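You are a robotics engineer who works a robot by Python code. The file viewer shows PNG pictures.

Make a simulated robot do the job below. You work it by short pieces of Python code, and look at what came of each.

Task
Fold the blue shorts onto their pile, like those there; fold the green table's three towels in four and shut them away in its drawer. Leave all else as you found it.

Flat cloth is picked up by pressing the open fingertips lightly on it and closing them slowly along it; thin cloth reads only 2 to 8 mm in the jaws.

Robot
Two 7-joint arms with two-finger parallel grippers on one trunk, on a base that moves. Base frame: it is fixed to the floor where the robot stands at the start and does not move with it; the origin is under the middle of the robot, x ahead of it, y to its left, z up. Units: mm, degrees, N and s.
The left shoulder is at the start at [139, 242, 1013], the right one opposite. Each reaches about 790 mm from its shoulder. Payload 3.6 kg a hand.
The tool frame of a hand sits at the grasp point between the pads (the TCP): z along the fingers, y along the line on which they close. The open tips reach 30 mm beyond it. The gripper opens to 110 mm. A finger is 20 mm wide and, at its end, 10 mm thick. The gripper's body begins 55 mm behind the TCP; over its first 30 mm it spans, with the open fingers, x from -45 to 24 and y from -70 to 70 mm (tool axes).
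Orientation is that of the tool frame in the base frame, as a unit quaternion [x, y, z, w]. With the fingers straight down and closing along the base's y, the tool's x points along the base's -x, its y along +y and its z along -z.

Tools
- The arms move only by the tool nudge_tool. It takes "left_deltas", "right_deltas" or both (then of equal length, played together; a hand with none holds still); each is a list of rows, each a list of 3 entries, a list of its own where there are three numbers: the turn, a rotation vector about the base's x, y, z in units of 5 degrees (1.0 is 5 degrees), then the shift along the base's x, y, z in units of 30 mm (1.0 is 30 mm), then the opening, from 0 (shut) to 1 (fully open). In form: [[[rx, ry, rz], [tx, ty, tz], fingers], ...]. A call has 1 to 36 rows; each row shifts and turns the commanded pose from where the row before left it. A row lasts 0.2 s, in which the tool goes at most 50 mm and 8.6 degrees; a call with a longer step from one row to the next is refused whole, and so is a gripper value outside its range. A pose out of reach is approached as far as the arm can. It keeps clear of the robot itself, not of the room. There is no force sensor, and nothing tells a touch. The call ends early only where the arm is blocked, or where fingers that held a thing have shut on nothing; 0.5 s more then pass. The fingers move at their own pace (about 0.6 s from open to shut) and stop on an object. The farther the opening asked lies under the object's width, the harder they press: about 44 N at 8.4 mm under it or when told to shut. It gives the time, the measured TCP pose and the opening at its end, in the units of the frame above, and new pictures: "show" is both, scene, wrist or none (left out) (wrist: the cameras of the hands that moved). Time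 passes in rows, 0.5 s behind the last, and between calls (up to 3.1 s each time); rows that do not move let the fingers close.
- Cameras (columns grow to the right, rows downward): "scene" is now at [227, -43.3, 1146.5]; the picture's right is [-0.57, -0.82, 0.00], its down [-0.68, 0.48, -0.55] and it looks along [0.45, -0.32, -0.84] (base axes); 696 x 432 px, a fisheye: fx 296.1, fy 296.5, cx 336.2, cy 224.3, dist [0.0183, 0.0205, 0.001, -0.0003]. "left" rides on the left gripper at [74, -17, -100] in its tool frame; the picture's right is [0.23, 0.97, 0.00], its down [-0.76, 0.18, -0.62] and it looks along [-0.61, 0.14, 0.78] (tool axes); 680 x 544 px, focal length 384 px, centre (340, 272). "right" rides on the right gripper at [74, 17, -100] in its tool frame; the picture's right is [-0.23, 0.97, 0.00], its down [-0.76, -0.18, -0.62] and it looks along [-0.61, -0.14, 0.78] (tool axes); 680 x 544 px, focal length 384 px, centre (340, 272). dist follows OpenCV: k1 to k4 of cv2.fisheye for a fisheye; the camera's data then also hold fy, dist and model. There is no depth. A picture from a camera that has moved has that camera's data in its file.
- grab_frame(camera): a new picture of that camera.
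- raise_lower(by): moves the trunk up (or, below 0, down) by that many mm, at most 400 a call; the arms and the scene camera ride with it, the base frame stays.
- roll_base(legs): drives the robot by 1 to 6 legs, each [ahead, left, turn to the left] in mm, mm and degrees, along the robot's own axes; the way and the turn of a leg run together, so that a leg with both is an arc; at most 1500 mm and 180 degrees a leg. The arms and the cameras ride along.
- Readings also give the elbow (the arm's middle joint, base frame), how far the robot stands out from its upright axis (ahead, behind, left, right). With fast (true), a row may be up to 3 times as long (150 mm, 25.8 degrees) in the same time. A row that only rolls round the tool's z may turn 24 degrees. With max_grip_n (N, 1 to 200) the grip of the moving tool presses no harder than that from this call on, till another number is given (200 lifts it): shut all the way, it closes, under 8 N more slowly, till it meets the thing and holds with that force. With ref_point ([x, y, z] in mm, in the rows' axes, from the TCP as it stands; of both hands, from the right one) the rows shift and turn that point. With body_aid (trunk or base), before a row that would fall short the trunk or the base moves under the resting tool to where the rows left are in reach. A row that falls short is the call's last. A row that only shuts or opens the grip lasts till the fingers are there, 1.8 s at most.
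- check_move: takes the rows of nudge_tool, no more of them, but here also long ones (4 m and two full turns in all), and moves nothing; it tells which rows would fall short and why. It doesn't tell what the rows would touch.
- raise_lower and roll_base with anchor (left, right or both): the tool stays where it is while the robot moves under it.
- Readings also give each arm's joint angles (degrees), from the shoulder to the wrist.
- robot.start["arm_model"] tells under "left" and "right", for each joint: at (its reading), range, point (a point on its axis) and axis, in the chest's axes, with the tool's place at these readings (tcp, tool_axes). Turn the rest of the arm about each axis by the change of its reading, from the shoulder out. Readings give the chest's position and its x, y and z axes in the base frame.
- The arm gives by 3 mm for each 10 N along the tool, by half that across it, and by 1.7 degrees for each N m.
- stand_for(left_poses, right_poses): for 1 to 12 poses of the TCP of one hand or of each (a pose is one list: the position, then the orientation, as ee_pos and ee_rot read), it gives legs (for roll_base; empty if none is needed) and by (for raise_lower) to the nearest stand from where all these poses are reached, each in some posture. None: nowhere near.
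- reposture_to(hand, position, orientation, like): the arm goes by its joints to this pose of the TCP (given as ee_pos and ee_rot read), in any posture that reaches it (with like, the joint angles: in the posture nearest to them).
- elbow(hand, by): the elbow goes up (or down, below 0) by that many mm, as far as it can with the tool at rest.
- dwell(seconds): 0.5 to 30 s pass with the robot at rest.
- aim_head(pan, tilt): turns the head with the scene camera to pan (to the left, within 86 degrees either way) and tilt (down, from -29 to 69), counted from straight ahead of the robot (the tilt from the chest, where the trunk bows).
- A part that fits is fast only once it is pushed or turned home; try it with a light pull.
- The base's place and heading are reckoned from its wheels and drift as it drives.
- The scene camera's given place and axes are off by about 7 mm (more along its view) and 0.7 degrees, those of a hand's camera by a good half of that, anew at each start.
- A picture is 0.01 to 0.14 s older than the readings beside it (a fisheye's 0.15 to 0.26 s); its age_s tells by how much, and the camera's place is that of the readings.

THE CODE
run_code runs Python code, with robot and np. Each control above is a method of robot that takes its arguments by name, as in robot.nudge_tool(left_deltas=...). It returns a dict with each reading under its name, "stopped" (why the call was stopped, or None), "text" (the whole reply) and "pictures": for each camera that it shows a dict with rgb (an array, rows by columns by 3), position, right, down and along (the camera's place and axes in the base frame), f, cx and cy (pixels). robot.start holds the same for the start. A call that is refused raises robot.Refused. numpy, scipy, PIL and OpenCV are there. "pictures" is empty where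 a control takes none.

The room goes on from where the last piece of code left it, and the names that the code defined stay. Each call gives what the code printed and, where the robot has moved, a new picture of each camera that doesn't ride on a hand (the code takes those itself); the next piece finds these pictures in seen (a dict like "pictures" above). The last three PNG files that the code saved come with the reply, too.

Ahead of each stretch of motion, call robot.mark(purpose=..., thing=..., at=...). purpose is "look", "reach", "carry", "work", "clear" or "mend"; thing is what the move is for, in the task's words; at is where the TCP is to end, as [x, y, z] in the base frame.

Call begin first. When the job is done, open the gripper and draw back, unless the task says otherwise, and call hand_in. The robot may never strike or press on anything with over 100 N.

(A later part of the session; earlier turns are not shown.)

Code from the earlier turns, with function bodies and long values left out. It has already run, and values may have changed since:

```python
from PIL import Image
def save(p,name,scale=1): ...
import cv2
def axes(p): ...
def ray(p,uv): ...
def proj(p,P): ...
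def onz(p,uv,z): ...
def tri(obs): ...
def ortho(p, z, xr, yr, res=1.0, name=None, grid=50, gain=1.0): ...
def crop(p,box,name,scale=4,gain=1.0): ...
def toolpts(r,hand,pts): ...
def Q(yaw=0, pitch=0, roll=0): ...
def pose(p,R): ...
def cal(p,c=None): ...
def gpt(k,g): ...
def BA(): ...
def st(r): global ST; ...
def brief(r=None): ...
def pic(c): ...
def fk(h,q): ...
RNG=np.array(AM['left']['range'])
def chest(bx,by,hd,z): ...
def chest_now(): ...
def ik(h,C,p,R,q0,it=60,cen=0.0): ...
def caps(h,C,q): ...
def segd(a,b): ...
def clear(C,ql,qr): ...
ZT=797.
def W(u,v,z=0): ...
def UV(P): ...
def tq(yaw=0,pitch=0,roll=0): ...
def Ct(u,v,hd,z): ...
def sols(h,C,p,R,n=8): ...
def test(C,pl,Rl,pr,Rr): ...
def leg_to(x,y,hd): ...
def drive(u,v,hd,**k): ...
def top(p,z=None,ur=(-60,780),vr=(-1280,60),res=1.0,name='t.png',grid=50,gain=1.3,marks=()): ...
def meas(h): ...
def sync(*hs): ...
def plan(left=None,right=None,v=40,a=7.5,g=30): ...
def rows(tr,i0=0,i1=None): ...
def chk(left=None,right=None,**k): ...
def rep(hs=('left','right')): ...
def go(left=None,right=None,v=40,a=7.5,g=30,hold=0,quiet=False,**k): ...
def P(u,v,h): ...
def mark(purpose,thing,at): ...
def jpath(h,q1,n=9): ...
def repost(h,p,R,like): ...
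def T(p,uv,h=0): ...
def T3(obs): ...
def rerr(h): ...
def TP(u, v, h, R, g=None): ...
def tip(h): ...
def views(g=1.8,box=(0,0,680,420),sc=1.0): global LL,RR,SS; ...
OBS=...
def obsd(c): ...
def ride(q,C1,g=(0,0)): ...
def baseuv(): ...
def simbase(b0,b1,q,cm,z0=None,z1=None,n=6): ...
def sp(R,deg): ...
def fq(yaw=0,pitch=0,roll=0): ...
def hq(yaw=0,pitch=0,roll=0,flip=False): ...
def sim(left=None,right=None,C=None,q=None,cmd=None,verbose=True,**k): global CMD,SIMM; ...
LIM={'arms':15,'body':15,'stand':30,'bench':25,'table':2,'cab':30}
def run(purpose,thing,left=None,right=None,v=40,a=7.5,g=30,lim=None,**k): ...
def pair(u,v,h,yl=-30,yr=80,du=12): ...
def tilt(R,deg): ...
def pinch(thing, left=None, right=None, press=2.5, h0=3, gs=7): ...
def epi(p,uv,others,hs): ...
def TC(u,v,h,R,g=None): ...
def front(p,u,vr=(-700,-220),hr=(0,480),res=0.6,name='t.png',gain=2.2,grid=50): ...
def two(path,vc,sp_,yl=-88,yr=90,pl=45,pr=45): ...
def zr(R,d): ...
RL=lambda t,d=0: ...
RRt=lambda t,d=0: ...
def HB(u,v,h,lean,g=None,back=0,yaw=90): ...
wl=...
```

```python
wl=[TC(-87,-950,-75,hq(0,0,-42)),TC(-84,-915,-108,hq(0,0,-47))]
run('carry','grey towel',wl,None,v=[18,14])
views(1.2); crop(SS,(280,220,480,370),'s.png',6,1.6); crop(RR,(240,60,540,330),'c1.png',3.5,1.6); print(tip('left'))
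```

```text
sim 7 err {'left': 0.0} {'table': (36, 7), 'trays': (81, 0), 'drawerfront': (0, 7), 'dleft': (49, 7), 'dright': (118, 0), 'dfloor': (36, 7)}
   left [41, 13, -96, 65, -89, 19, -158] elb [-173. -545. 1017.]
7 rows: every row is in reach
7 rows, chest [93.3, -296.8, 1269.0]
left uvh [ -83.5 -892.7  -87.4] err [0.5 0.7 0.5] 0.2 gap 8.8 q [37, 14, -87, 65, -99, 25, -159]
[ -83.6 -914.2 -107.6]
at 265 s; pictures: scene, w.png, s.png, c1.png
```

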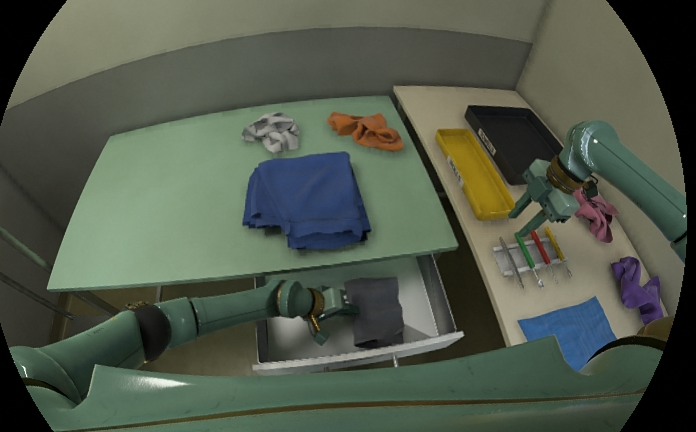

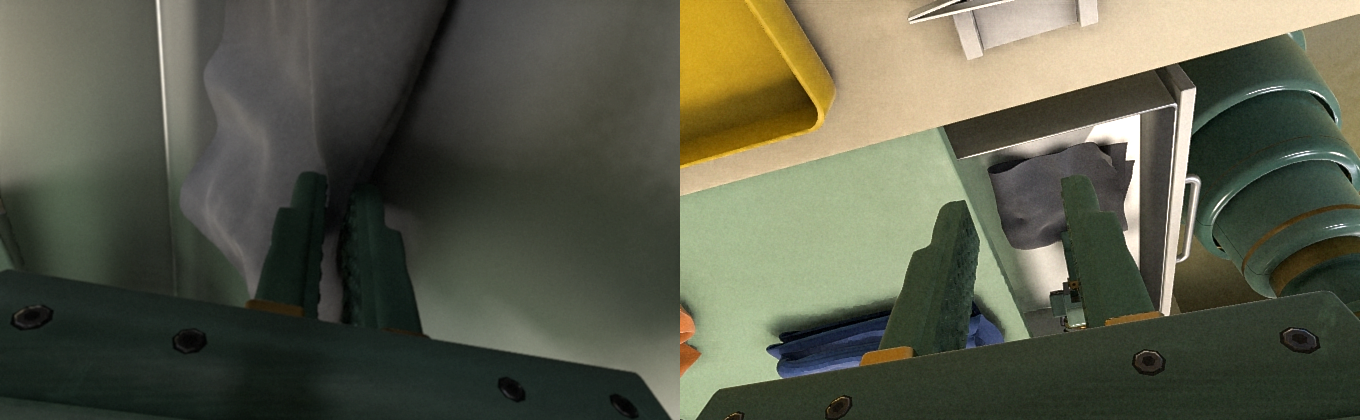

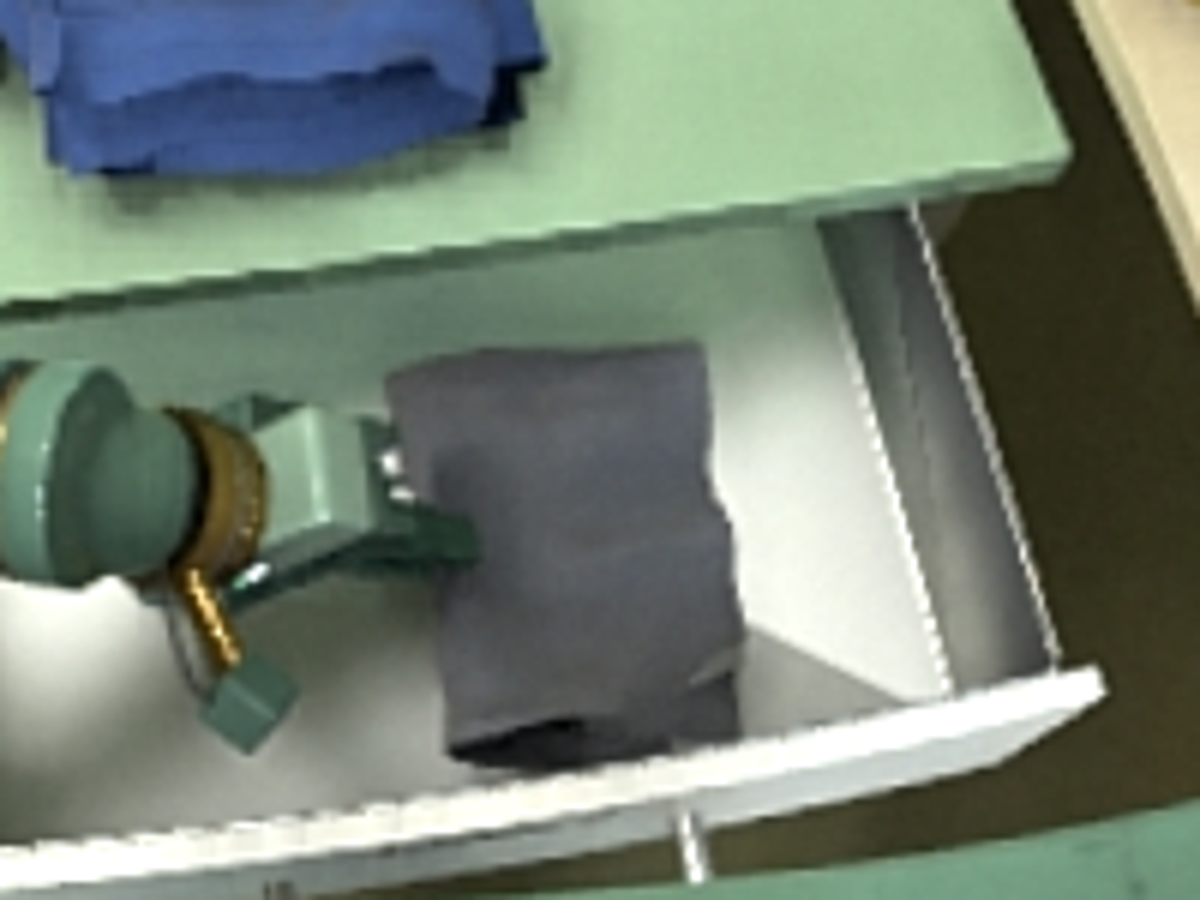

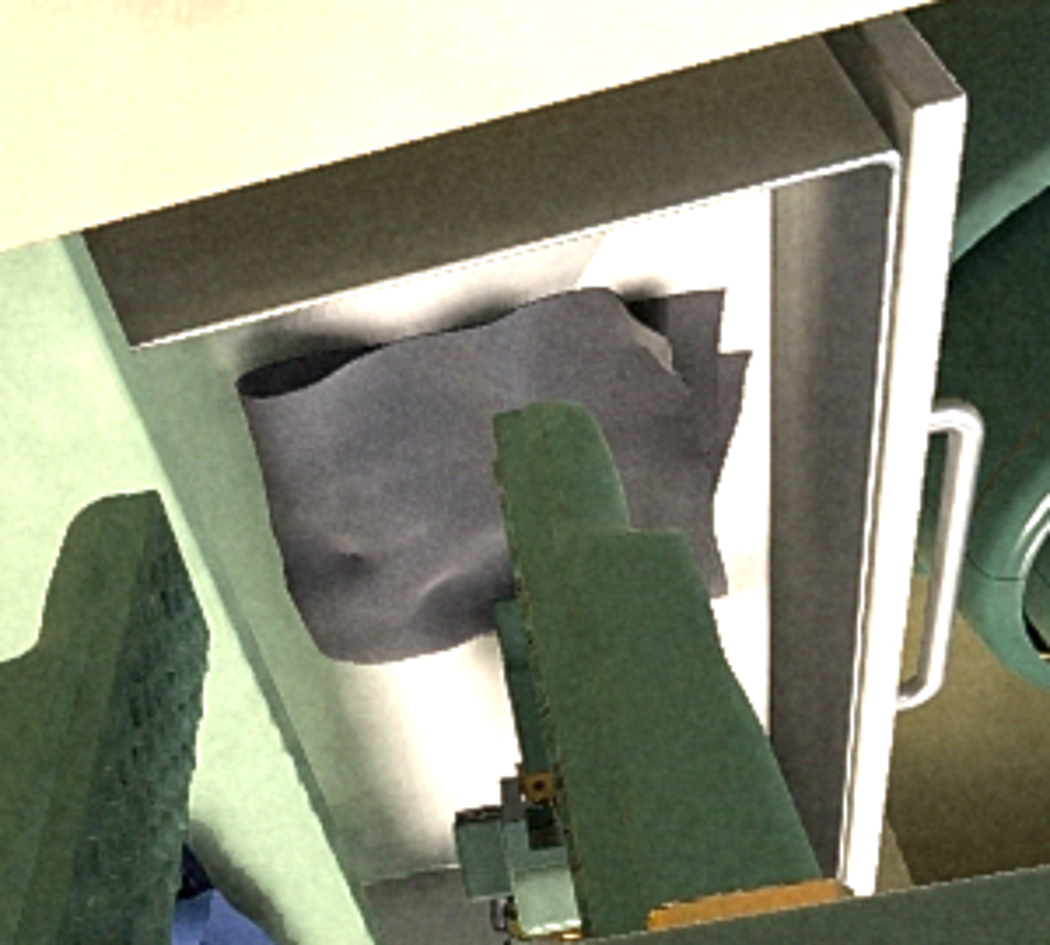

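```python
crop(RR,(480,20,680,320),'c1.png',4,1.8)
im=cv2.resize(np.clip(np.asarray(RR['rgb'])[20:320,480:680]*1.8,0,255).astype(np.uint8),None,fx=4,fy=4,interpolation=cv2.INTER_CUBIC)
bu,bv,_=baseuv(); th=np.linspace(0,2*np.pi,200)
for z,r_,c in((700,105,(255,0,0)),(570,120,(255,255,0)),(830,90,(0,255,255))):
    X=np.array([W(bu+r_*np.cos(t),bv+r_*np.sin(t),z) for t in th]); uv=(proj(cal(RR),X)-[480,20])*4
    cv2.polylines(im,[uv.astype(np.int32)],True,c,1)
Image.fromarray(im).save('c1.png')
print(RNG)
```

```text
[[ -66.  170.]
 [ -23.  147.]
 [-147.  147.]
 [   2.  144.]
 [-164.  164.]
 [-164.  164.]
 [-172.  172.]]
at 265 s; pictures: c1.png
```

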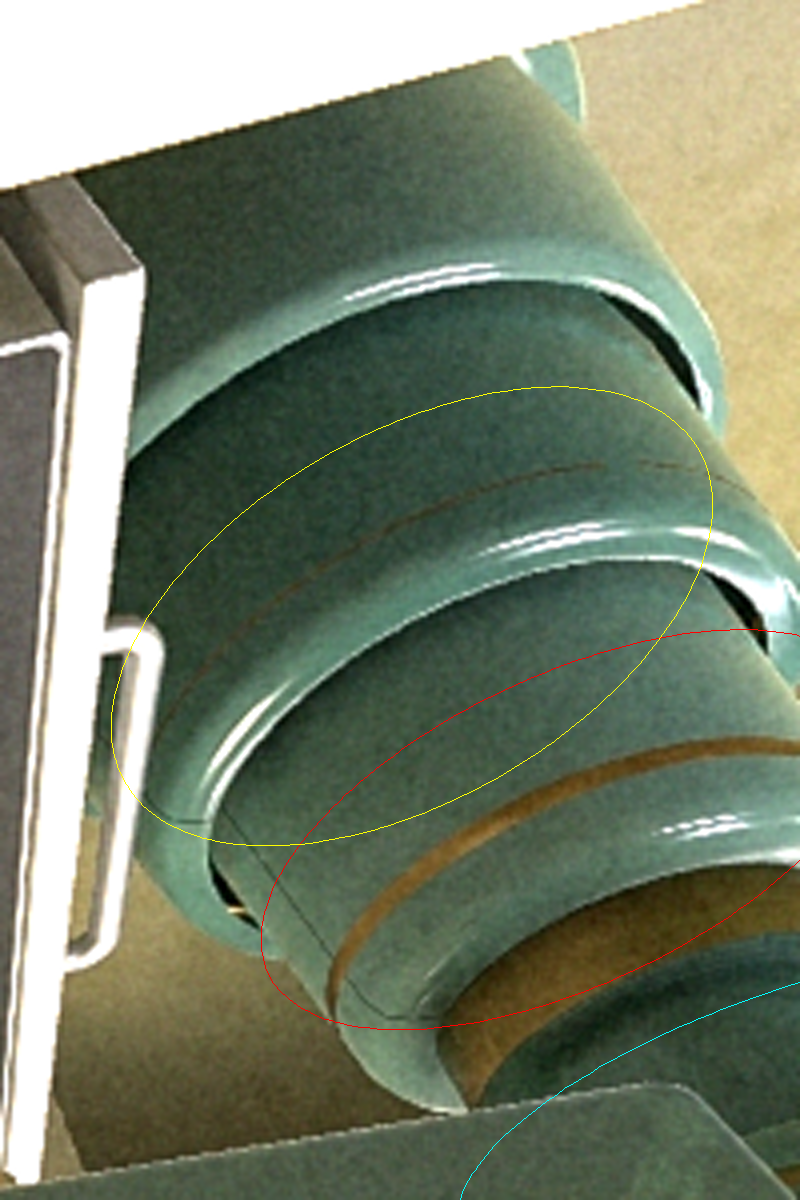

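```python
wl=[(None,None,25),TC(-84,-885,-80,hq(0,0,-46),27),TC(-82,-845,10,hq(10,0,-40),34),TC(-50,-820,150,hq(50,-22,-22),45),TC(0,-810,280,hq(-86,50,0,1),60)]
q0=sim(wl,None); print(chk(wl,None)['text'])
def tryst(S,z,verbose=True):
    C=Ct(*S,z); cm=ride(q0,C,(60,34)); print('==',S,z,[ (UV(cm[h][0])-[0,0,ZT]).round() for h in cm])
    q=q0
    def step(name,l,r):
        nonlocal q,cm
        print(name,end=': '); q=sim(l,r,C=C,q=q,cmd=cm)
        for h,w in(('left',l),('right',r)):
            if w: cm[h]=[w[-1][0],w[-1][1],0]
    step('orange',None,[TC(330,-945,130,hq(20,25,-10)),TP(450,-960,3,hq(-15,30))])
    step('lift',None,[TC(400,-900,400,hq(20,30)),TC(250,-560,470,hq(75,35))])
    step('left',[TC(200,-470,250,hq(-82,82,0,1))],None)
    step('level',[TC(180,-335,390,hq(-88,45,0,1))],[TC(180,-560,390,hq(90,48))])
    step('lay0',*two([(85,383,0),(45,370,0),(62,330,0)],-440,226))
    step('lay1',*two([(140,272,3),(230,200,8),(295,172,12)],-440,226))
    step('fold',[TC(200,-327,150,RL(25)),TC(90,-327,30,RL(32))],[TC(200,-553,150,RRt(25)),TC(90,-553,30,RRt(32))])
    step('centre',[TC(120,-220,150,RL(10))],[TC(120,-600,100,hq(70,10)),TC(160,-440,8,hq(0,0))])
    step('drawer',None,[TC(100,-500,230,hq(0,0)),TC(-98,-650,190,hq(0,0,10)),TC(-97,-725,22,hq(0,0,27)),TC(-84,-880,-108,hq(0,0,47))])
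tryst((-255,-510,0),1150)
tryst((-255,-510,0),1210)
```

```text
sim 17 err {'left': 0.0} {'body': (116, 5), 'table': (36, 1), 'trays': (81, 0), 'drawerfront': (0, 0), 'dleft': (47, 3), 'dfloor': (36, 0)}
   left [61, 44, -59, 119, -112, 69, -38] elb [-138. -392. 1147.]
17 rows: every row is in reach
every row is in reach
== (-255, -510, 0) 1150 [array([ 180., -457.,  143.]), array([ 136., -907.,   65.])]
orange: sim 16 err {'right': 0.0} {'stand': (44, 16), 'table': (52, 16)}
   right [68, 39, -51, 52, 68, -70, 42] elb [  56. -931. 1023.]
lift: sim 20 err {'right': 0.0} {'stand': (44, 20), 'table': (52, 0)}
   right [118, 25, -58, 81, 149, -119, 33] elb [ 104. -863. 1252.]
left: sim 5 err {'left': 0.0} {'stand': (25, 4)}
   left [48, 47, -38, 121, -83, 49, -55] elb [-14. -54. 979.]
level: sim 6 err {'left': 0.0, 'right': 0.0} {'stand': (-10, 4)}
   left [98, 57, -48, 107, -89, 108, -61] elb [  20.  -18. 1159.]
   right [94, 36, -44, 109, 144, -102, 20] elb [  95. -919. 1139.]
lay0: sim 5 err {'left': 0.0, 'right': 0.0} {'body': (67, 4), 'stand': (-9, 5)}
   left [84, 80, -39, 136, -72, 89, -52] elb [ -93.   36. 1148.]
   right [91, 44, -45, 138, 136, -90, 34] elb [  70. -952. 1127.]
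lay1: sim 8 err {'left': 0.0, 'right': 0.0} {'body': (72, 0), 'stand': (-43, 4)}
   left [74, 56, -58, 98, -94, 77, -82] elb [  13.  -24. 1072.]
   right [67, 31, -47, 99, 109, -88, -17] elb [  73. -896. 1010.]
fold: sim 7 err {'left': 0.0, 'right': 6.6} {'body': (117, 6), 'stand': (-52, 3), 'table': (25, 7), 'dleft': (88, 7)}
   left [28, 84, -64, 139, -149, 18, -32] elb [-139.   39. 1092.]
   right [30, 45, -64, 143, 39, -75, 2] elb [ -78. -954.  926.]
centre: sim 16 err {'left': 0.1, 'right': 28.3} {'body': (108, 4), 'stand': (-52, 0), 'table': (25, 0), 'dleft': (88, 0)}
   left [45, 99, -48, 126, -67, 59, -96] elb [-168.   44. 1179.]
   right [84, 1, -94, 89, 106, -103, 122] elb [ 130. -726. 1057.]
drawer: sim 23 err {'right': 319.1} {'body': (-37, 10), 'stand': (6, 0), 'bench': (103, 23), 'table': (39, 22), 'drawerfront': (-7, 23), 'dleft': (85, 19), 'dright': (54, 23), 'dfloor': (27, 23)}
   right [38, 90, -102, 99, 163, -46, -53] elb [ -160. -1063.  1117.]
== (-255, -510, 0) 1210 [array([ 168., -457.,  230.]), array([ 130., -907.,  149.])]
orange: sim 15 err {'right': 4.5} {'stand': (44, 15), 'table': (52, 15)}
   right [72, 20, -50, 7, 68, -48, 12] elb [  87. -836. 1103.]
lift: sim 20 err {'right': 4.5} {'stand': (44, 20), 'table': (52, 0)}
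   right [104, 26, -55, 85, 140, -116, 29] elb [  91. -867. 1264.]
left: sim 5 err {'left': 0.0} {'stand': (33, 3)}
   left [40, 43, -41, 111, -78, 49, -71] elb [ -44.  -68. 1020.]
level: sim 6 err {'left': 0.0, 'right': 0.0} {'stand': (-3, 3)}
   left [86, 58, -51, 107, -90, 101, -65] elb [ -12.  -15. 1195.]
   right [80, 36, -44, 109, 136, -100, 13] elb [  64. -919. 1155.]
lay0: sim 5 err {'left': 0.0, 'right': 0.0} {'body': (75, 4), 'stand': (39, 2)}
   left [71, 81, -46, 136, -77, 80, -57] elb [-125.   37. 1197.]
   right [74, 45, -47, 138, 126, -89, 26] elb [  31. -955. 1135.]
lay1: sim 8 err {'left': 0.0, 'right': 0.0} {'body': (89, 0), 'stand': (-11, 5)}
   left [66, 51, -61, 88, -94, 73, -89] elb [  -1.  -42. 1110.]
   right [57, 27, -46, 89, 105, -84, -29] elb [  40. -876. 1043.]
fold: sim 7 err {'left': 0.0, 'right': 0.0} {'stand': (-49, 7), 'table': (25, 7), 'dleft': (90, 7)}
   left [20, 73, -61, 126, -136, 16, -50] elb [-156.   23. 1099.]
   right [17, 41, -57, 130, 35, -63, -13] elb [-133. -938.  964.]
centre: sim 16 err {'left': 0.0, 'right': 0.0} {'stand': (-49, 0), 'table': (25, 0), 'dleft': (90, 0)}
   left [44, 89, -57, 118, -74, 57, -97] elb [-164.   43. 1193.]
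   right [65, -1, -84, 77, 92, -107, 111] elb [  71. -715. 1048.]
drawer: sim 23 err {'right': 260.0} {'body': (-1, 10), 'stand': (13, 23), 'bench': (106, 23), 'table': (36, 23), 'drawerfront': (0, 23), 'dleft': (56, 18), 'dright': (55, 23), 'dfloor': (36, 23)}
   right [-4, 75, -56, 85, 163, -52, -42] elb [ -197. -1047.  1105.]
at 265 s; pictures: scene
```

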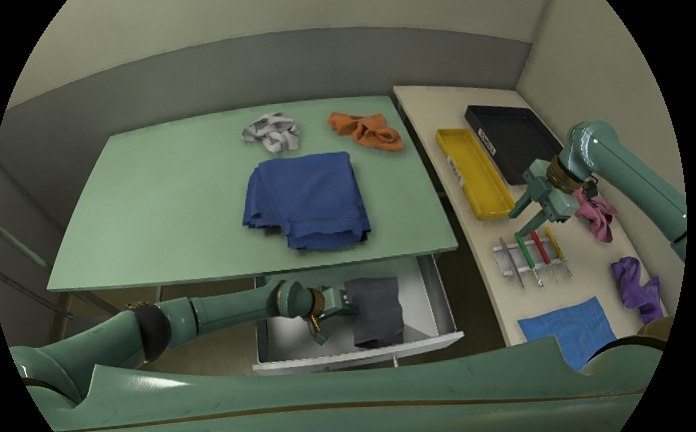

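```python
def tryst(S,z,z2=None):
    C=Ct(*S,z); q=dict(q0); print('==',S,z,z2)
    cm={'left':list(TC(100,-540,280,hq(-86,50,0,1),60)),'right':list(TC(60,-990,190,hq(90,12),34))}
    for h in cm: q[h],e=ik(h,C,cm[h][0],cm[h][1],q[h])
    def step(name,l,r):
        nonlocal q,cm
        q=sim(l,r,C=C,q=q,cmd=cm,verbose=False); m,em,_=SIMM
        print(name,{h:round(e) for h,e in em.items()},{n:x[0] for n,x in m.items() if x[0]<50},[q[h].round().astype(int).tolist() for h in em])
        for h,w in(('left',l),('right',r)):
            if w: cm[h]=[w[-1][0],w[-1][1],0]
    step('orange',None,[TC(330,-965,130,hq(20,25,-10)),TP(450,-960,3,hq(-10,35))])
    step('lift',None,[TC(350,-900,400,hq(20,40)),TC(220,-560,470,hq(75,35))])
    if z2: C=Ct(*S,z2)
    for h in cm: q[h],e=ik(h,C,cm[h][0],cm[h][1],q[h])
    step('left',[TC(200,-470,250,hq(-82,82,0,1))],None)
    step('level',[TC(180,-345,390,hq(-88,45,0,1))],[TC(180,-570,390,hq(90,48))])
    step('lay0',*two([(85,383,0),(35,370,0),(52,330,0)],-455,226))
    step('lay1',*two([(130,272,3),(220,200,12),(285,172,20)],-455,226))
    step('fold',[TC(200,-342,150,RL(25)),TC(80,-342,30,RL(32))],[TC(200,-568,150,RRt(25)),TC(80,-568,30,RRt(32))])
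    step('centre',[TC(120,-300,100,RL(10)),TC(160,-455,8,hq(0,0))],[TC(60,-800,200,hq(80,20))])
    step('drawer',[TC(100,-500,230,hq(0,0)),TC(-98,-750,190,hq(0,0,-10)),TC(-97,-880,22,hq(0,0,-27)),TC(-84,-770,-108,hq(0,0,-20))],[TC(0,-1100,200,hq(80,20))])
tryst((-345,-575,0),1080); tryst((-365,-605,0),1050); tryst((-365,-605,0),1050,1150); tryst((-400,-700,0),1020)
```

```text
== (-345, -575, 0) 1080 None
orange {'right': 0} {'table': 41} [[85, 31, -58, 46, 70, -69, 41]]
lift {'right': 0} {'table': 41} [[133, 4, -52, 46, 148, -132, 31]]
left {'left': 0} {} [[62, 46, -29, 106, -78, 68, -63]]
level {'left': 0, 'right': 0} {} [[120, 50, -59, 77, -97, 128, -85], [108, 16, -40, 82, 143, -117, 23]]
lay0 {'left': 0, 'right': 0} {'stand': 14} [[108, 74, -50, 114, -77, 109, -66], [104, 26, -44, 117, 139, -103, 39]]
lay1 {'left': 0, 'right': 0} {'stand': 14} [[92, 56, -62, 85, -89, 82, -95], [79, 17, -40, 88, 102, -96, -17]]
fold {'left': 0, 'right': 0} {'stand': -6, 'table': 25} [[59, 93, -71, 136, -88, 24, -81], [52, 31, -62, 139, 59, -94, 12]]
centre {'left': 0, 'right': 23} {'stand': -6, 'table': 25} [[104, 32, -97, 105, -124, 99, -137], [115, 71, -73, 129, 150, -108, 18]]
drawer {'left': 88, 'right': 14} {'arms': -1, 'body': -21, 'table': 13, 'drawerfront': 21, 'dleft': -25, 'dfloor': 40} [[85, -16, -112, 100, -145, 73, -74], [63, 113, -41, 98, 163, -117, -46]]
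== (-365, -605, 0) 1050 None
orange {'right': 16} {'table': 41} [[101, 32, -89, 47, 87, -63, 49]]
lift {'right': 4} {'table': 41} [[145, -13, -30, 13, 127, -139, 21]]
left {'left': 0} {} [[68, 48, -27, 102, -76, 73, -65]]
level {'left': 0, 'right': 595} {'body': -3} [[130, 48, -66, 65, -101, 138, -97], [111, 2, -26, 72, 139, -135, 34]]
lay0 {'left': 0, 'right': 0} {'body': 47, 'stand': 45} [[121, 73, -58, 106, -79, 118, -74], [108, 16, -40, 110, 140, -112, 45]]
lay1 {'left': 0, 'right': 0} {'stand': 45} [[101, 57, -68, 79, -86, 87, -101], [84, 9, -37, 82, 101, -102, -14]]
fold {'left': 0, 'right': 0} {'stand': 24, 'table': -5} [[73, 97, -77, 133, -72, 31, -97], [62, 24, -63, 137, 65, -102, 19]]
centre {'left': 0, 'right': 0} {'stand': 24, 'table': -4} [[110, 37, -97, 106, -121, 102, -143], [124, 63, -75, 126, 153, -108, 23]]
drawer {'left': 38, 'right': 41} {'arms': -4, 'body': -29, 'table': 36, 'drawerfront': 21, 'dleft': -25, 'dfloor': 40} [[96, -12, -112, 109, -140, 70, -68], [57, 116, -30, 101, 163, -116, -42]]
== (-365, -605, 0) 1050 1150
orange {'right': 16} {'table': 41} [[101, 32, -89, 47, 87, -63, 49]]
lift {'right': 4} {'table': 41} [[145, -13, -30, 13, 127, -139, 21]]
left {'left': 0} {} [[57, 44, -35, 90, -72, 73, -84]]
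level {'left': 0, 'right': 0} {} [[108, 51, -63, 70, -98, 124, -96], [93, 8, -35, 76, 130, -119, 15]]
lay0 {'left': 0, 'right': 0} {} [[94, 76, -57, 109, -80, 104, -79], [85, 20, -44, 113, 127, -106, 32]]
lay1 {'left': 0, 'right': 0} {} [[83, 48, -65, 65, -87, 82, -112], [70, 6, -37, 69, 92, -90, -34]]
fold {'left': 0, 'right': 0} {'stand': 32, 'table': 25} [[43, 82, -65, 116, -72, 25, -107], [38, 23, -57, 121, 49, -81, -8]]
centre {'left': 0, 'right': 0} {'stand': 30, 'table': 25} [[93, 31, -102, 90, -123, 89, -145], [88, 61, -64, 124, 133, -105, 17]]
drawer {'left': 11, 'right': 0} {'body': -8, 'table': 36, 'drawerfront': 21, 'dleft': -25, 'dfloor': 40} [[75, -9, -116, 92, -143, 61, -81], [77, 100, -60, 101, 151, -111, -40]]
== (-400, -700, 0) 1020 None
orange {'right': 10} {'table': 41} [[107, 18, -89, 38, 87, -68, 55]]
lift {'right': 69} {'table': 41} [[143, -22, 14, 20, 70, -128, 17]]
left {'left': 0} {} [[79, 55, -31, 86, -68, 88, -81]]
level {'left': 108, 'right': 73} {} [[156, 31, -146, 17, -100, 163, -171], [124, -21, -5, 41, 111, -138, 21]]
lay0 {'left': 108, 'right': 0} {} [[151, 73, -90, 83, -89, 140, -105], [114, -3, -40, 90, 130, -117, 44]]
lay1 {'left': 0, 'right': 0} {} [[118, 53, -84, 52, -80, 103, -127], [98, -5, -41, 61, 95, -93, -19]]
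fold {'left': 0, 'right': 0} {'table': 23} [[96, 101, -89, 117, -60, 54, -123], [82, 9, -73, 120, 66, -98, 28]]
centre {'left': 0, 'right': 0} {'table': 24} [[120, 49, -101, 103, -116, 102, -159], [128, 43, -74, 116, 150, -107, 34]]
drawer {'left': 0, 'right': 109} {'body': -65, 'table': 36, 'drawerfront': 21, 'dleft': -25, 'dfloor': 40} [[110, 4, -116, 128, -138, 64, -64], [133, 89, -74, 110, 163, -151, 18]]
at 265 s; pictures: none, as the robot has not moved
```

```python
run('carry','grey towel',[TC(-80,-935,-113,hq(0,0,-49)),TC(-76,-978,-113,hq(0,0,-51))],None,v=13)
views(1.2); crop(SS,(280,220,480,370),'s.png',6,1.6); crop(RR,(240,60,540,330),'c1.png',3.5,1.6); print(tip('left'))
```

```text
sim 5 err {'left': 34.3} {'table': (25, 5), 'trays': (81, 0), 'drawerfront': (0, 0), 'dleft': (47, 1), 'dfloor': (30, 2)}
   left [33, 0, -77, 46, -89, 30, -171] elb [-207. -616.  996.]
5 rows: left hand would fall short: row 3, 4, 5 (row 3: joint 7 at its end (1 is at the shoulder); short by 4.0 mm and 0.0 degrees; another posture of the arm reaches the last pose; with body_aid the robot looks for a place from which the rows are in reach)
Traceback (most recent call last):
  File "code112", line 1, in <module>
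    run('carry','grey towel',[TC(-80,-935,-113,hq(0,0,-49)),TC(-76,-978,-113,hq(0,0,-51))],None,v=13)
    ~~~^^^^^^^^^^^^^^^^^^^^^^^^^^^^^^^^^^^^^^^^^^^^^^^^^^^^^^^^^^^^^^^^^^^^^^^^^^^^^^^^^^^^^^^^^^^^^^
  File "code44", line 28, in run
    if 'short' in chk(left,right,v=v,a=a,g=g)['text']: raise RuntimeError('not moved, out of reach')
                                                       ^^^^^^^^^^^^^^^^^^^^^^^^^^^^^^^^^^^^^^^^^^^^^
RuntimeError: not moved, out of reach
at 265 s; pictures: scene
```

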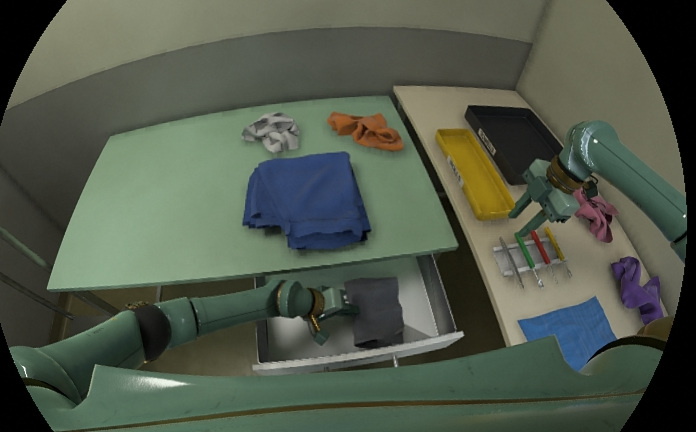

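```python
for ro,v_ in((-45,-975),(-42,-970),(-45,-960),(-42,-955)):
    w=[TC(-82,-935,-112,hq(0,0,(ro-47)/2)),TC(-80,v_,-111,hq(0,0,ro))]
    sim(w,None,v=13); print(ro,v_); chk(w,None,v=13)
```

```text
sim 5 err {'left': 0.0} {'table': (32, 5), 'trays': (81, 0), 'drawerfront': (0, 0), 'dleft': (48, 0), 'dfloor': (32, 2)}
   left [41, 2, -95, 53, -96, 22, -153] elb [-176. -609. 1015.]
-45 -975
5 rows: every row is in reach
sim 5 err {'left': 0.0} {'table': (32, 5), 'trays': (81, 0), 'drawerfront': (0, 0), 'dleft': (48, 0), 'dfloor': (32, 2)}
   left [44, 2, -99, 55, -103, 22, -141] elb [-165. -608. 1023.]
-42 -970
5 rows: every row is in reach
sim 4 err {'left': 0.0} {'table': (32, 4), 'trays': (81, 0), 'drawerfront': (0, 0), 'dleft': (48, 0), 'dfloor': (32, 2)}
   left [41, 5, -94, 56, -97, 22, -152] elb [-175. -593. 1014.]
-45 -960
4 rows: every row is in reach
sim 4 err {'left': 0.0} {'table': (32, 4), 'trays': (81, 0), 'drawerfront': (0, 0), 'dleft': (48, 0), 'dfloor': (32, 2)}
   left [44, 5, -98, 58, -105, 23, -140] elb [-165. -592. 1022.]
-42 -955
4 rows: every row is in reach
at 265 s; pictures: scene
```

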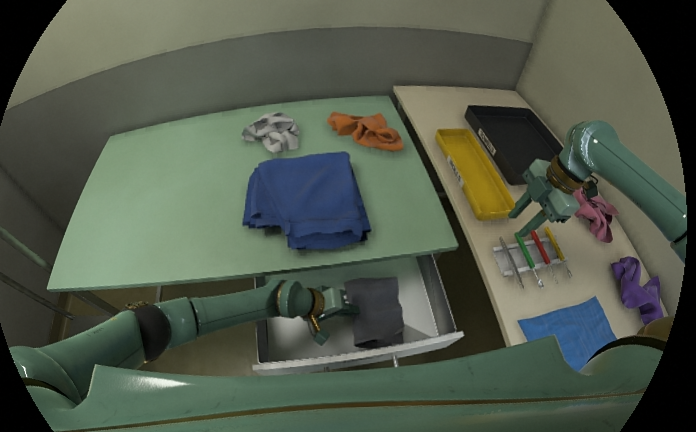

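```python
run('carry','grey towel',[TC(-82,-935,-112,hq(0,0,-46)),TC(-79,-975,-112,hq(0,0,-45))],None,v=13)
views(1.2); crop(SS,(280,220,480,370),'s.png',6,1.6); crop(RR,(240,60,540,330),'c1.png',3.5,1.6); print(tip('left'))
```

```text
sim 5 err {'left': 0.0} {'table': (31, 5), 'trays': (81, 0), 'drawerfront': (0, 0), 'dleft': (48, 0), 'dfloor': (32, 3)}
   left [41, 1, -94, 52, -95, 23, -154] elb [-177. -610. 1014.]
5 rows: every row is in reach
5 rows, chest [93.5, -297.1, 1269.0]
left uvh [ -78.7 -953.8  -90.7] err [0.3 0.3 0.4] 0.3 gap 8.8 q [39, 2, -89, 53, -102, 26, -154]
[ -78.7 -974.6 -111.7]
at 266 s; pictures: scene, w.png, s.png, c1.png
```

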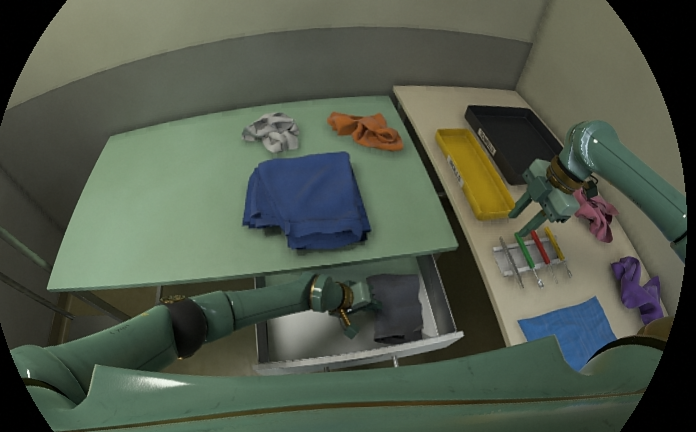

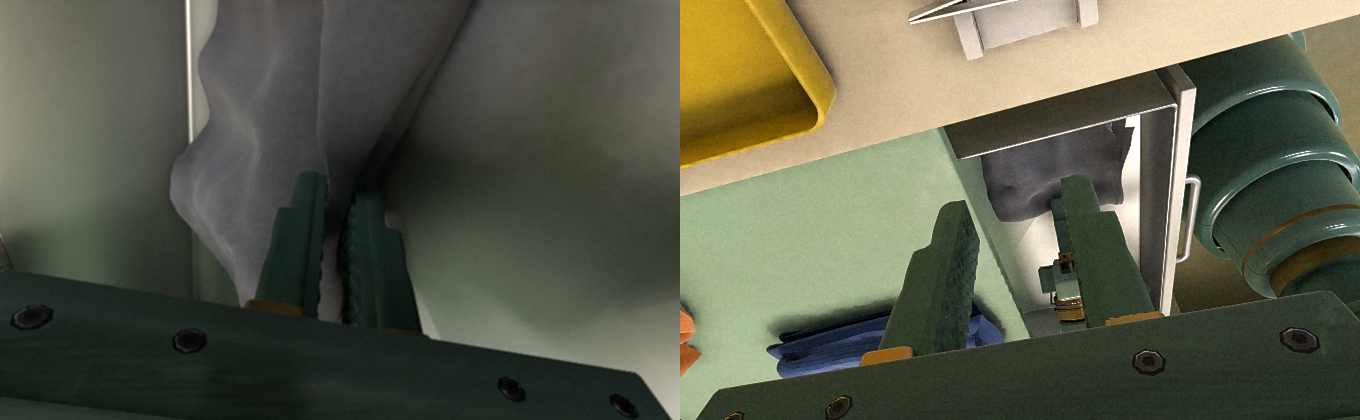

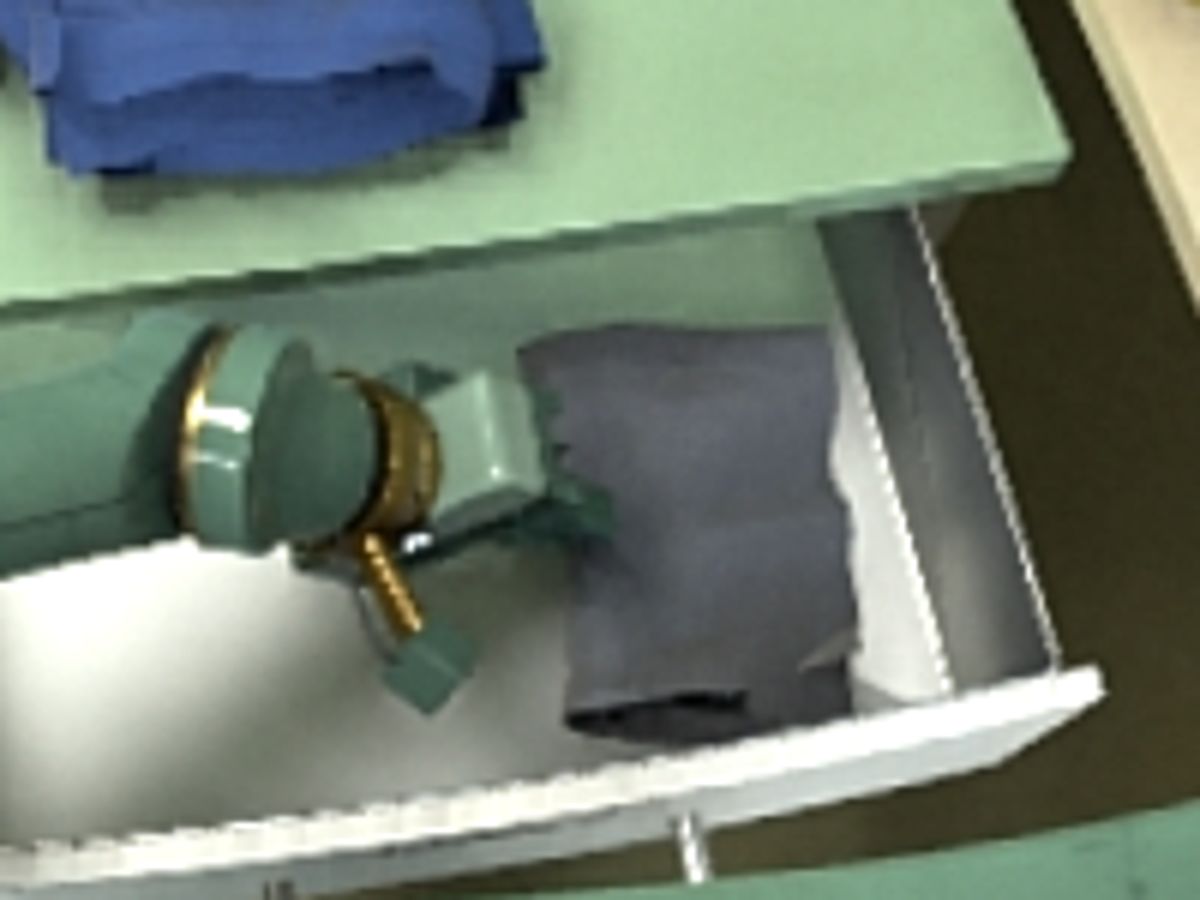

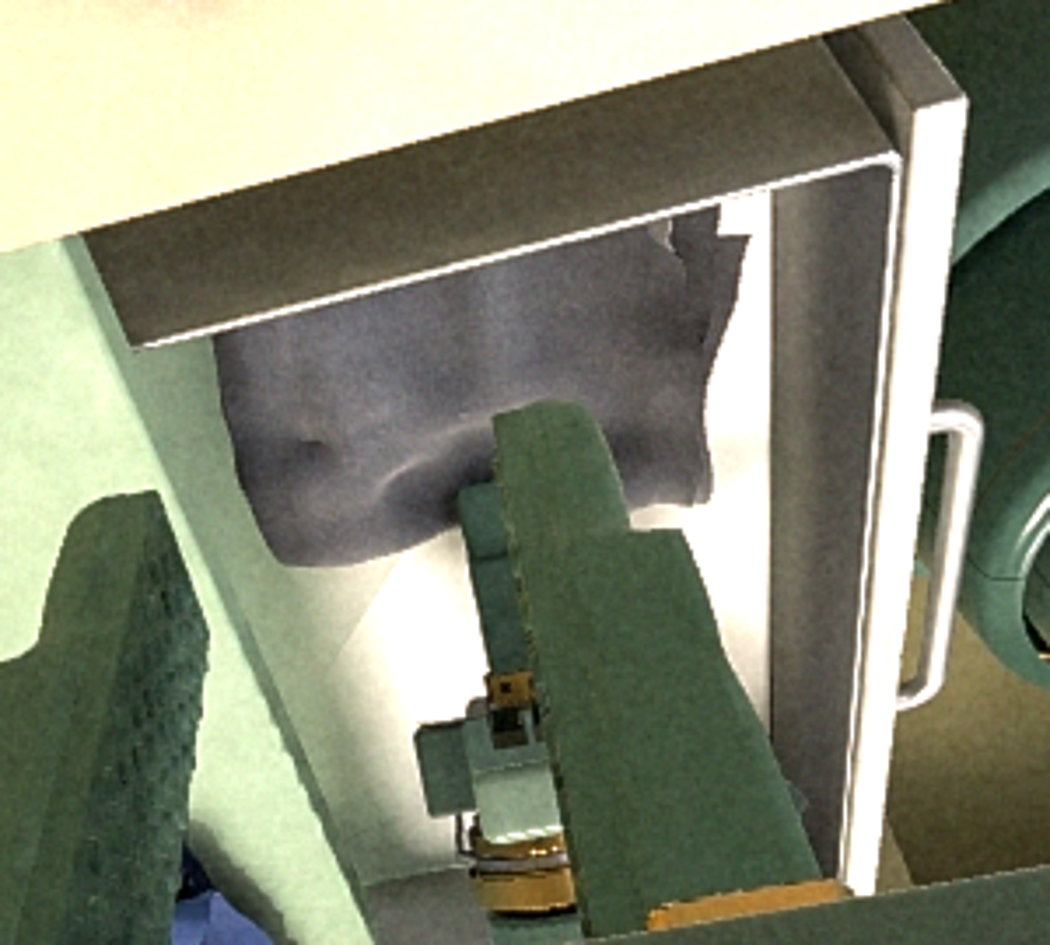

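```python
wl=[TC(-79,-975,-110,hq(0,0,-45),24),TC(-80,-942,-82,hq(0,0,-44),26),TC(-80,-890,10,hq(10,0,-38),34),TC(-40,-830,200,hq(50,-22,-22),45),TC(20,-770,390,hq(-86,55,0,1),60)]
wr=[(None,None,None)]*2+[TC(-50,-1228,215,hq(85,13),34),TC(0,-1215,295,hq(62,20),34),TC(60,-1200,370,hq(40,28),34)]
run('clear','grey towel',wl,wr,v=[15,18,35,45,45],g=[12,30,30,30,30])
views(1.2); top(SS,ZT-115,(-260,60),(-1200,-640),0.6,'t.png',gain=1.5)
```

```text
sim 20 err {'left': 0.0, 'right': 0.0} {'body': (114, 8), 'table': (31, 2), 'trays': (83, 0), 'drawerfront': (5, 1), 'dleft': (89, 0), 'dfloor': (32, 0)}
   left [73, 50, -53, 116, -94, 73, -44] elb [-138. -367. 1201.]
   right [77, 69, -49, 100, 128, -105, 20] elb [ -270. -1352.  1244.]
20 rows: every row is in reach
20 rows, chest [93.5, -296.8, 1268.8]
left uvh [  18.7 -744.8  407.2] err [0.4 1.1 0.3] 0.2 gap 59.8 q [59, 40, -33, 116, -111, 92, -48]
right uvh [   48.4 -1207.3   393.9] err [-1.   1.6 -2.1] 0.6 gap 34.7 q [74, 69, -46, 101, 128, -106, 21]
at 271 s; pictures: scene, w.png, s.png, t.png
```

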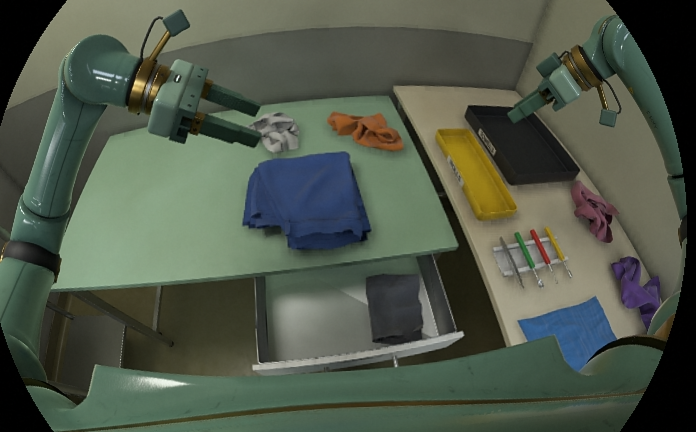

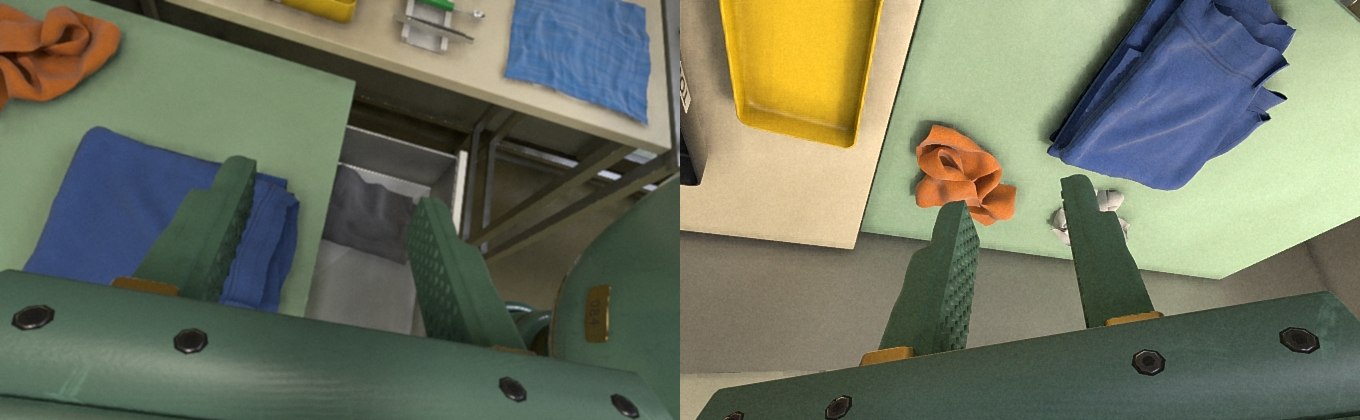

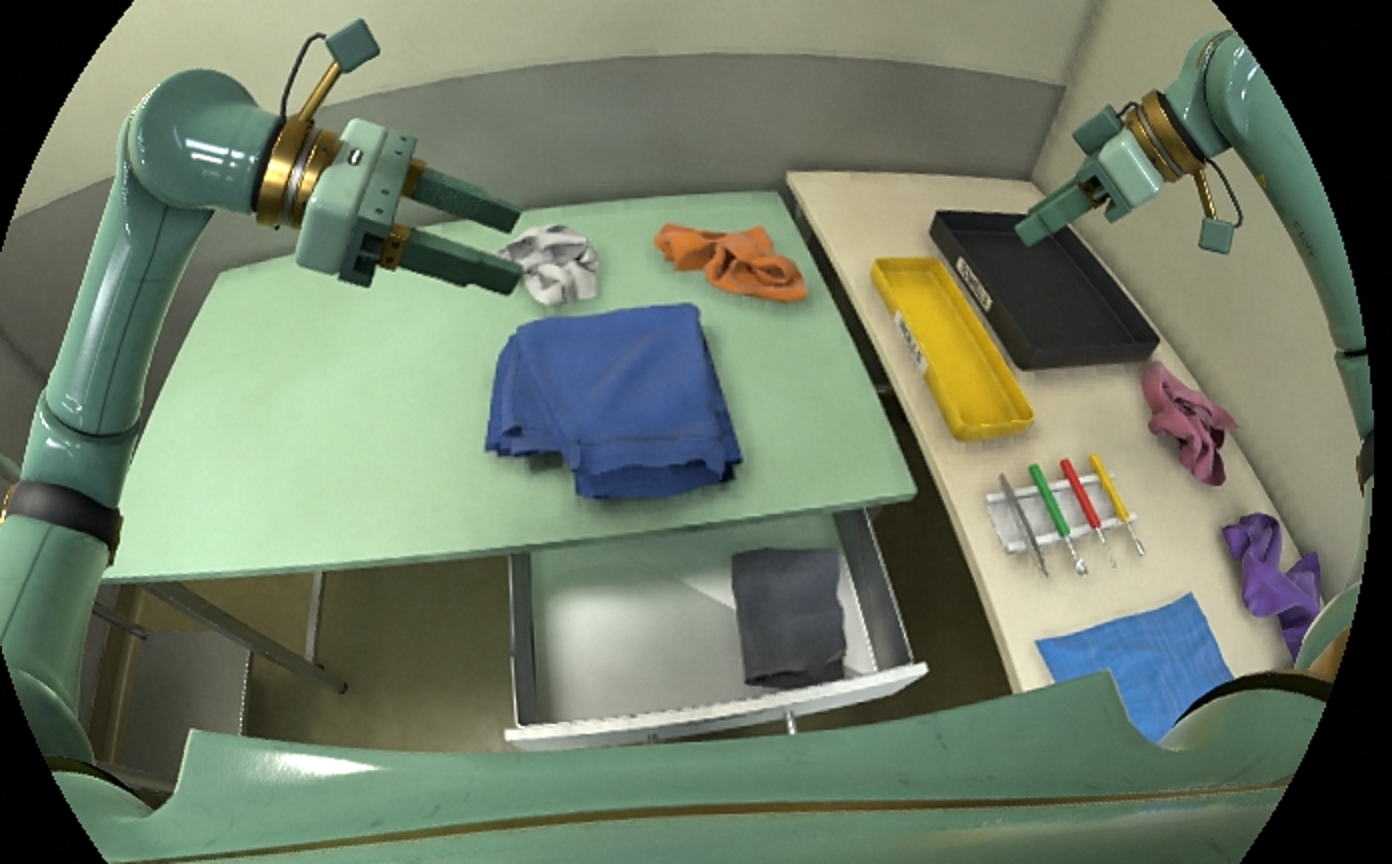

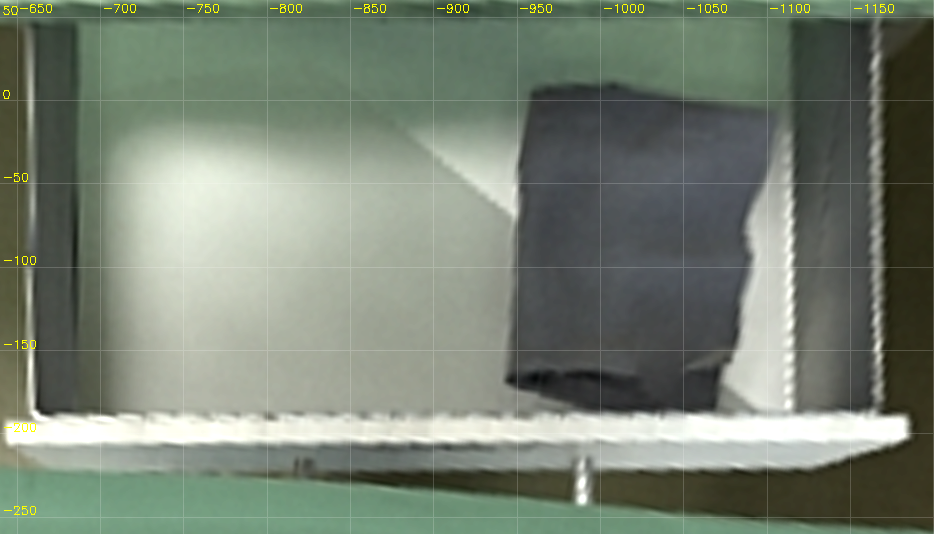

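```python
RO1,SO1,LO1=RR,SS,LL
crop(RR,(220,110,350,240),'c1.png',7,1.2)
top(RR,ZT+15,(310,640),(-1200,-880),0.4,'t.png',gain=1.2); top(SS,ZT+15,(310,640),(-1200,-580),0.5,'t2.png',gain=1.3)
```

```text
at 271 s; pictures: c1.png, t.png, t2.png
```

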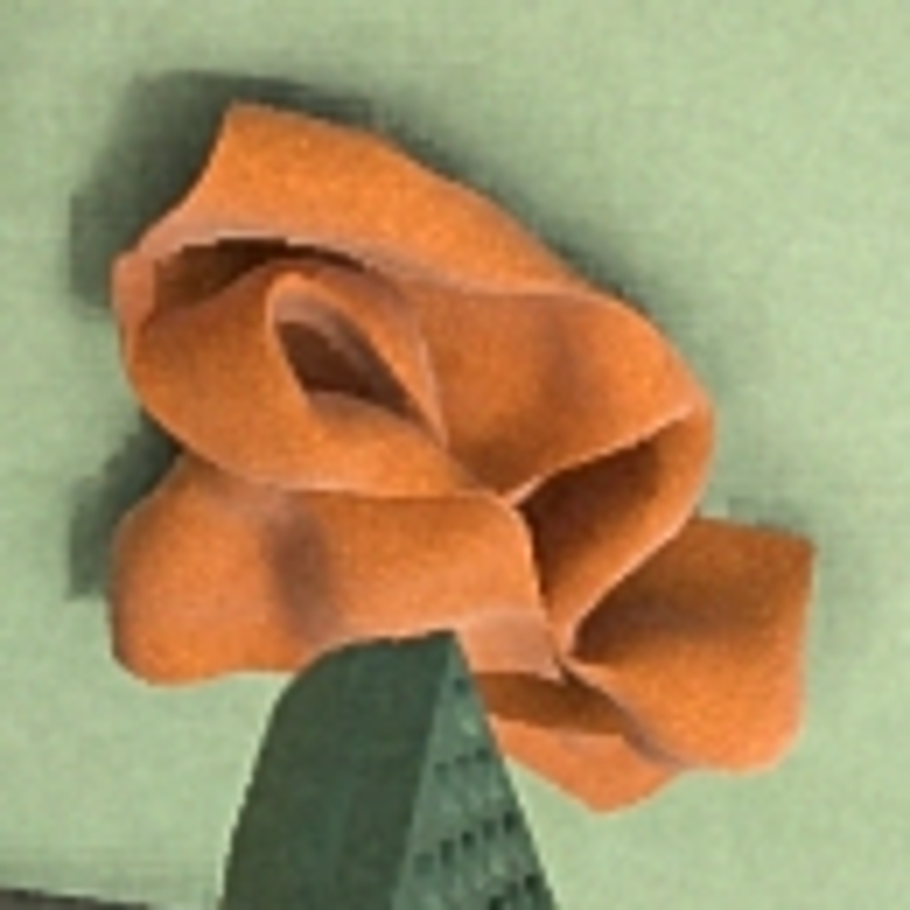

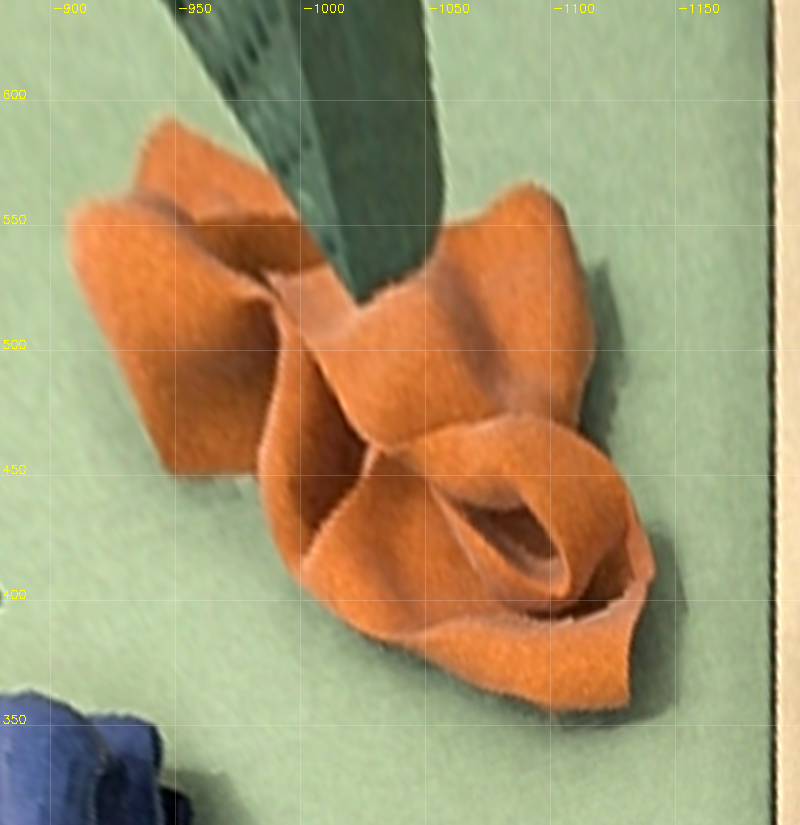

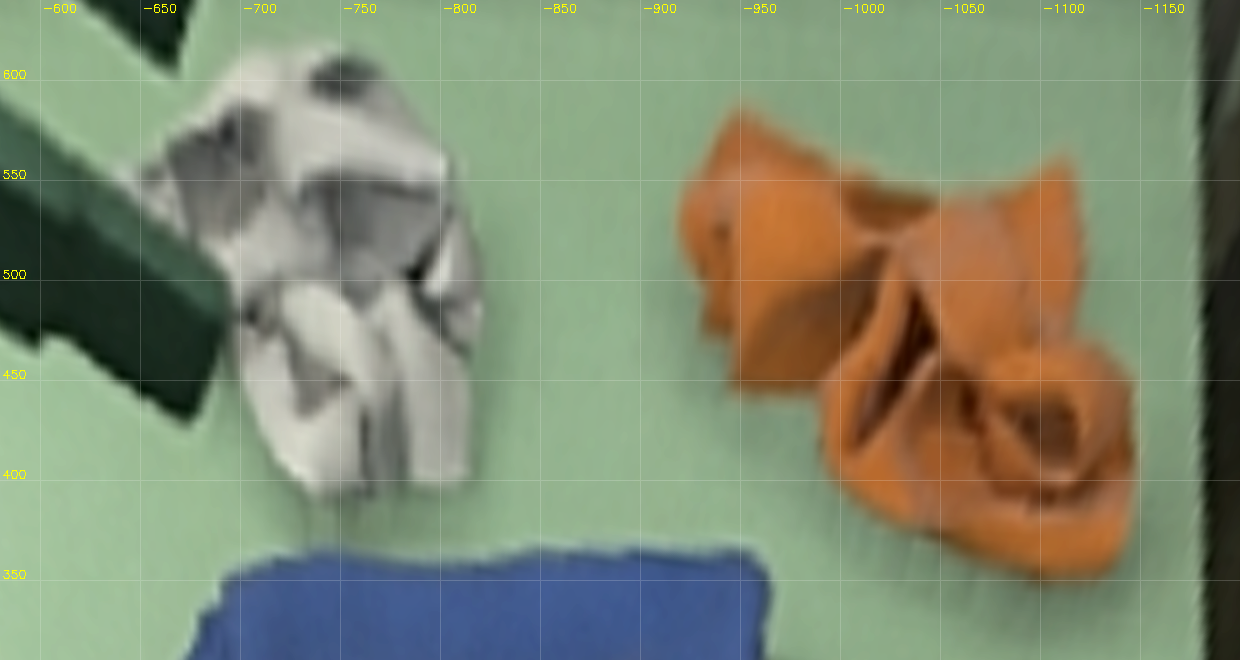

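```python
mark('reach','orange towel',P(150,-975,370))
r=drive(-350,-588,0); sync(); print(r['stopped'],baseuv(),tip('left'),tip('right'))
views(1.2); top(SS,ZT,(-300,720),(-1250,60),1.0,'t.png',gain=1.2)
```

```text
leg [ 66.  229.    3.1] want [112.  -62.8] 5.5 got [114.4, -63.9, 5.5]
None (np.float64(-347.68152103442185), np.float64(-589.2891734379573), 0.0) [  89.7 -516.7  382.2] [ 152.6 -942.9  363.6]
at 273 s; pictures: scene, w.png, s.png, t.png
```

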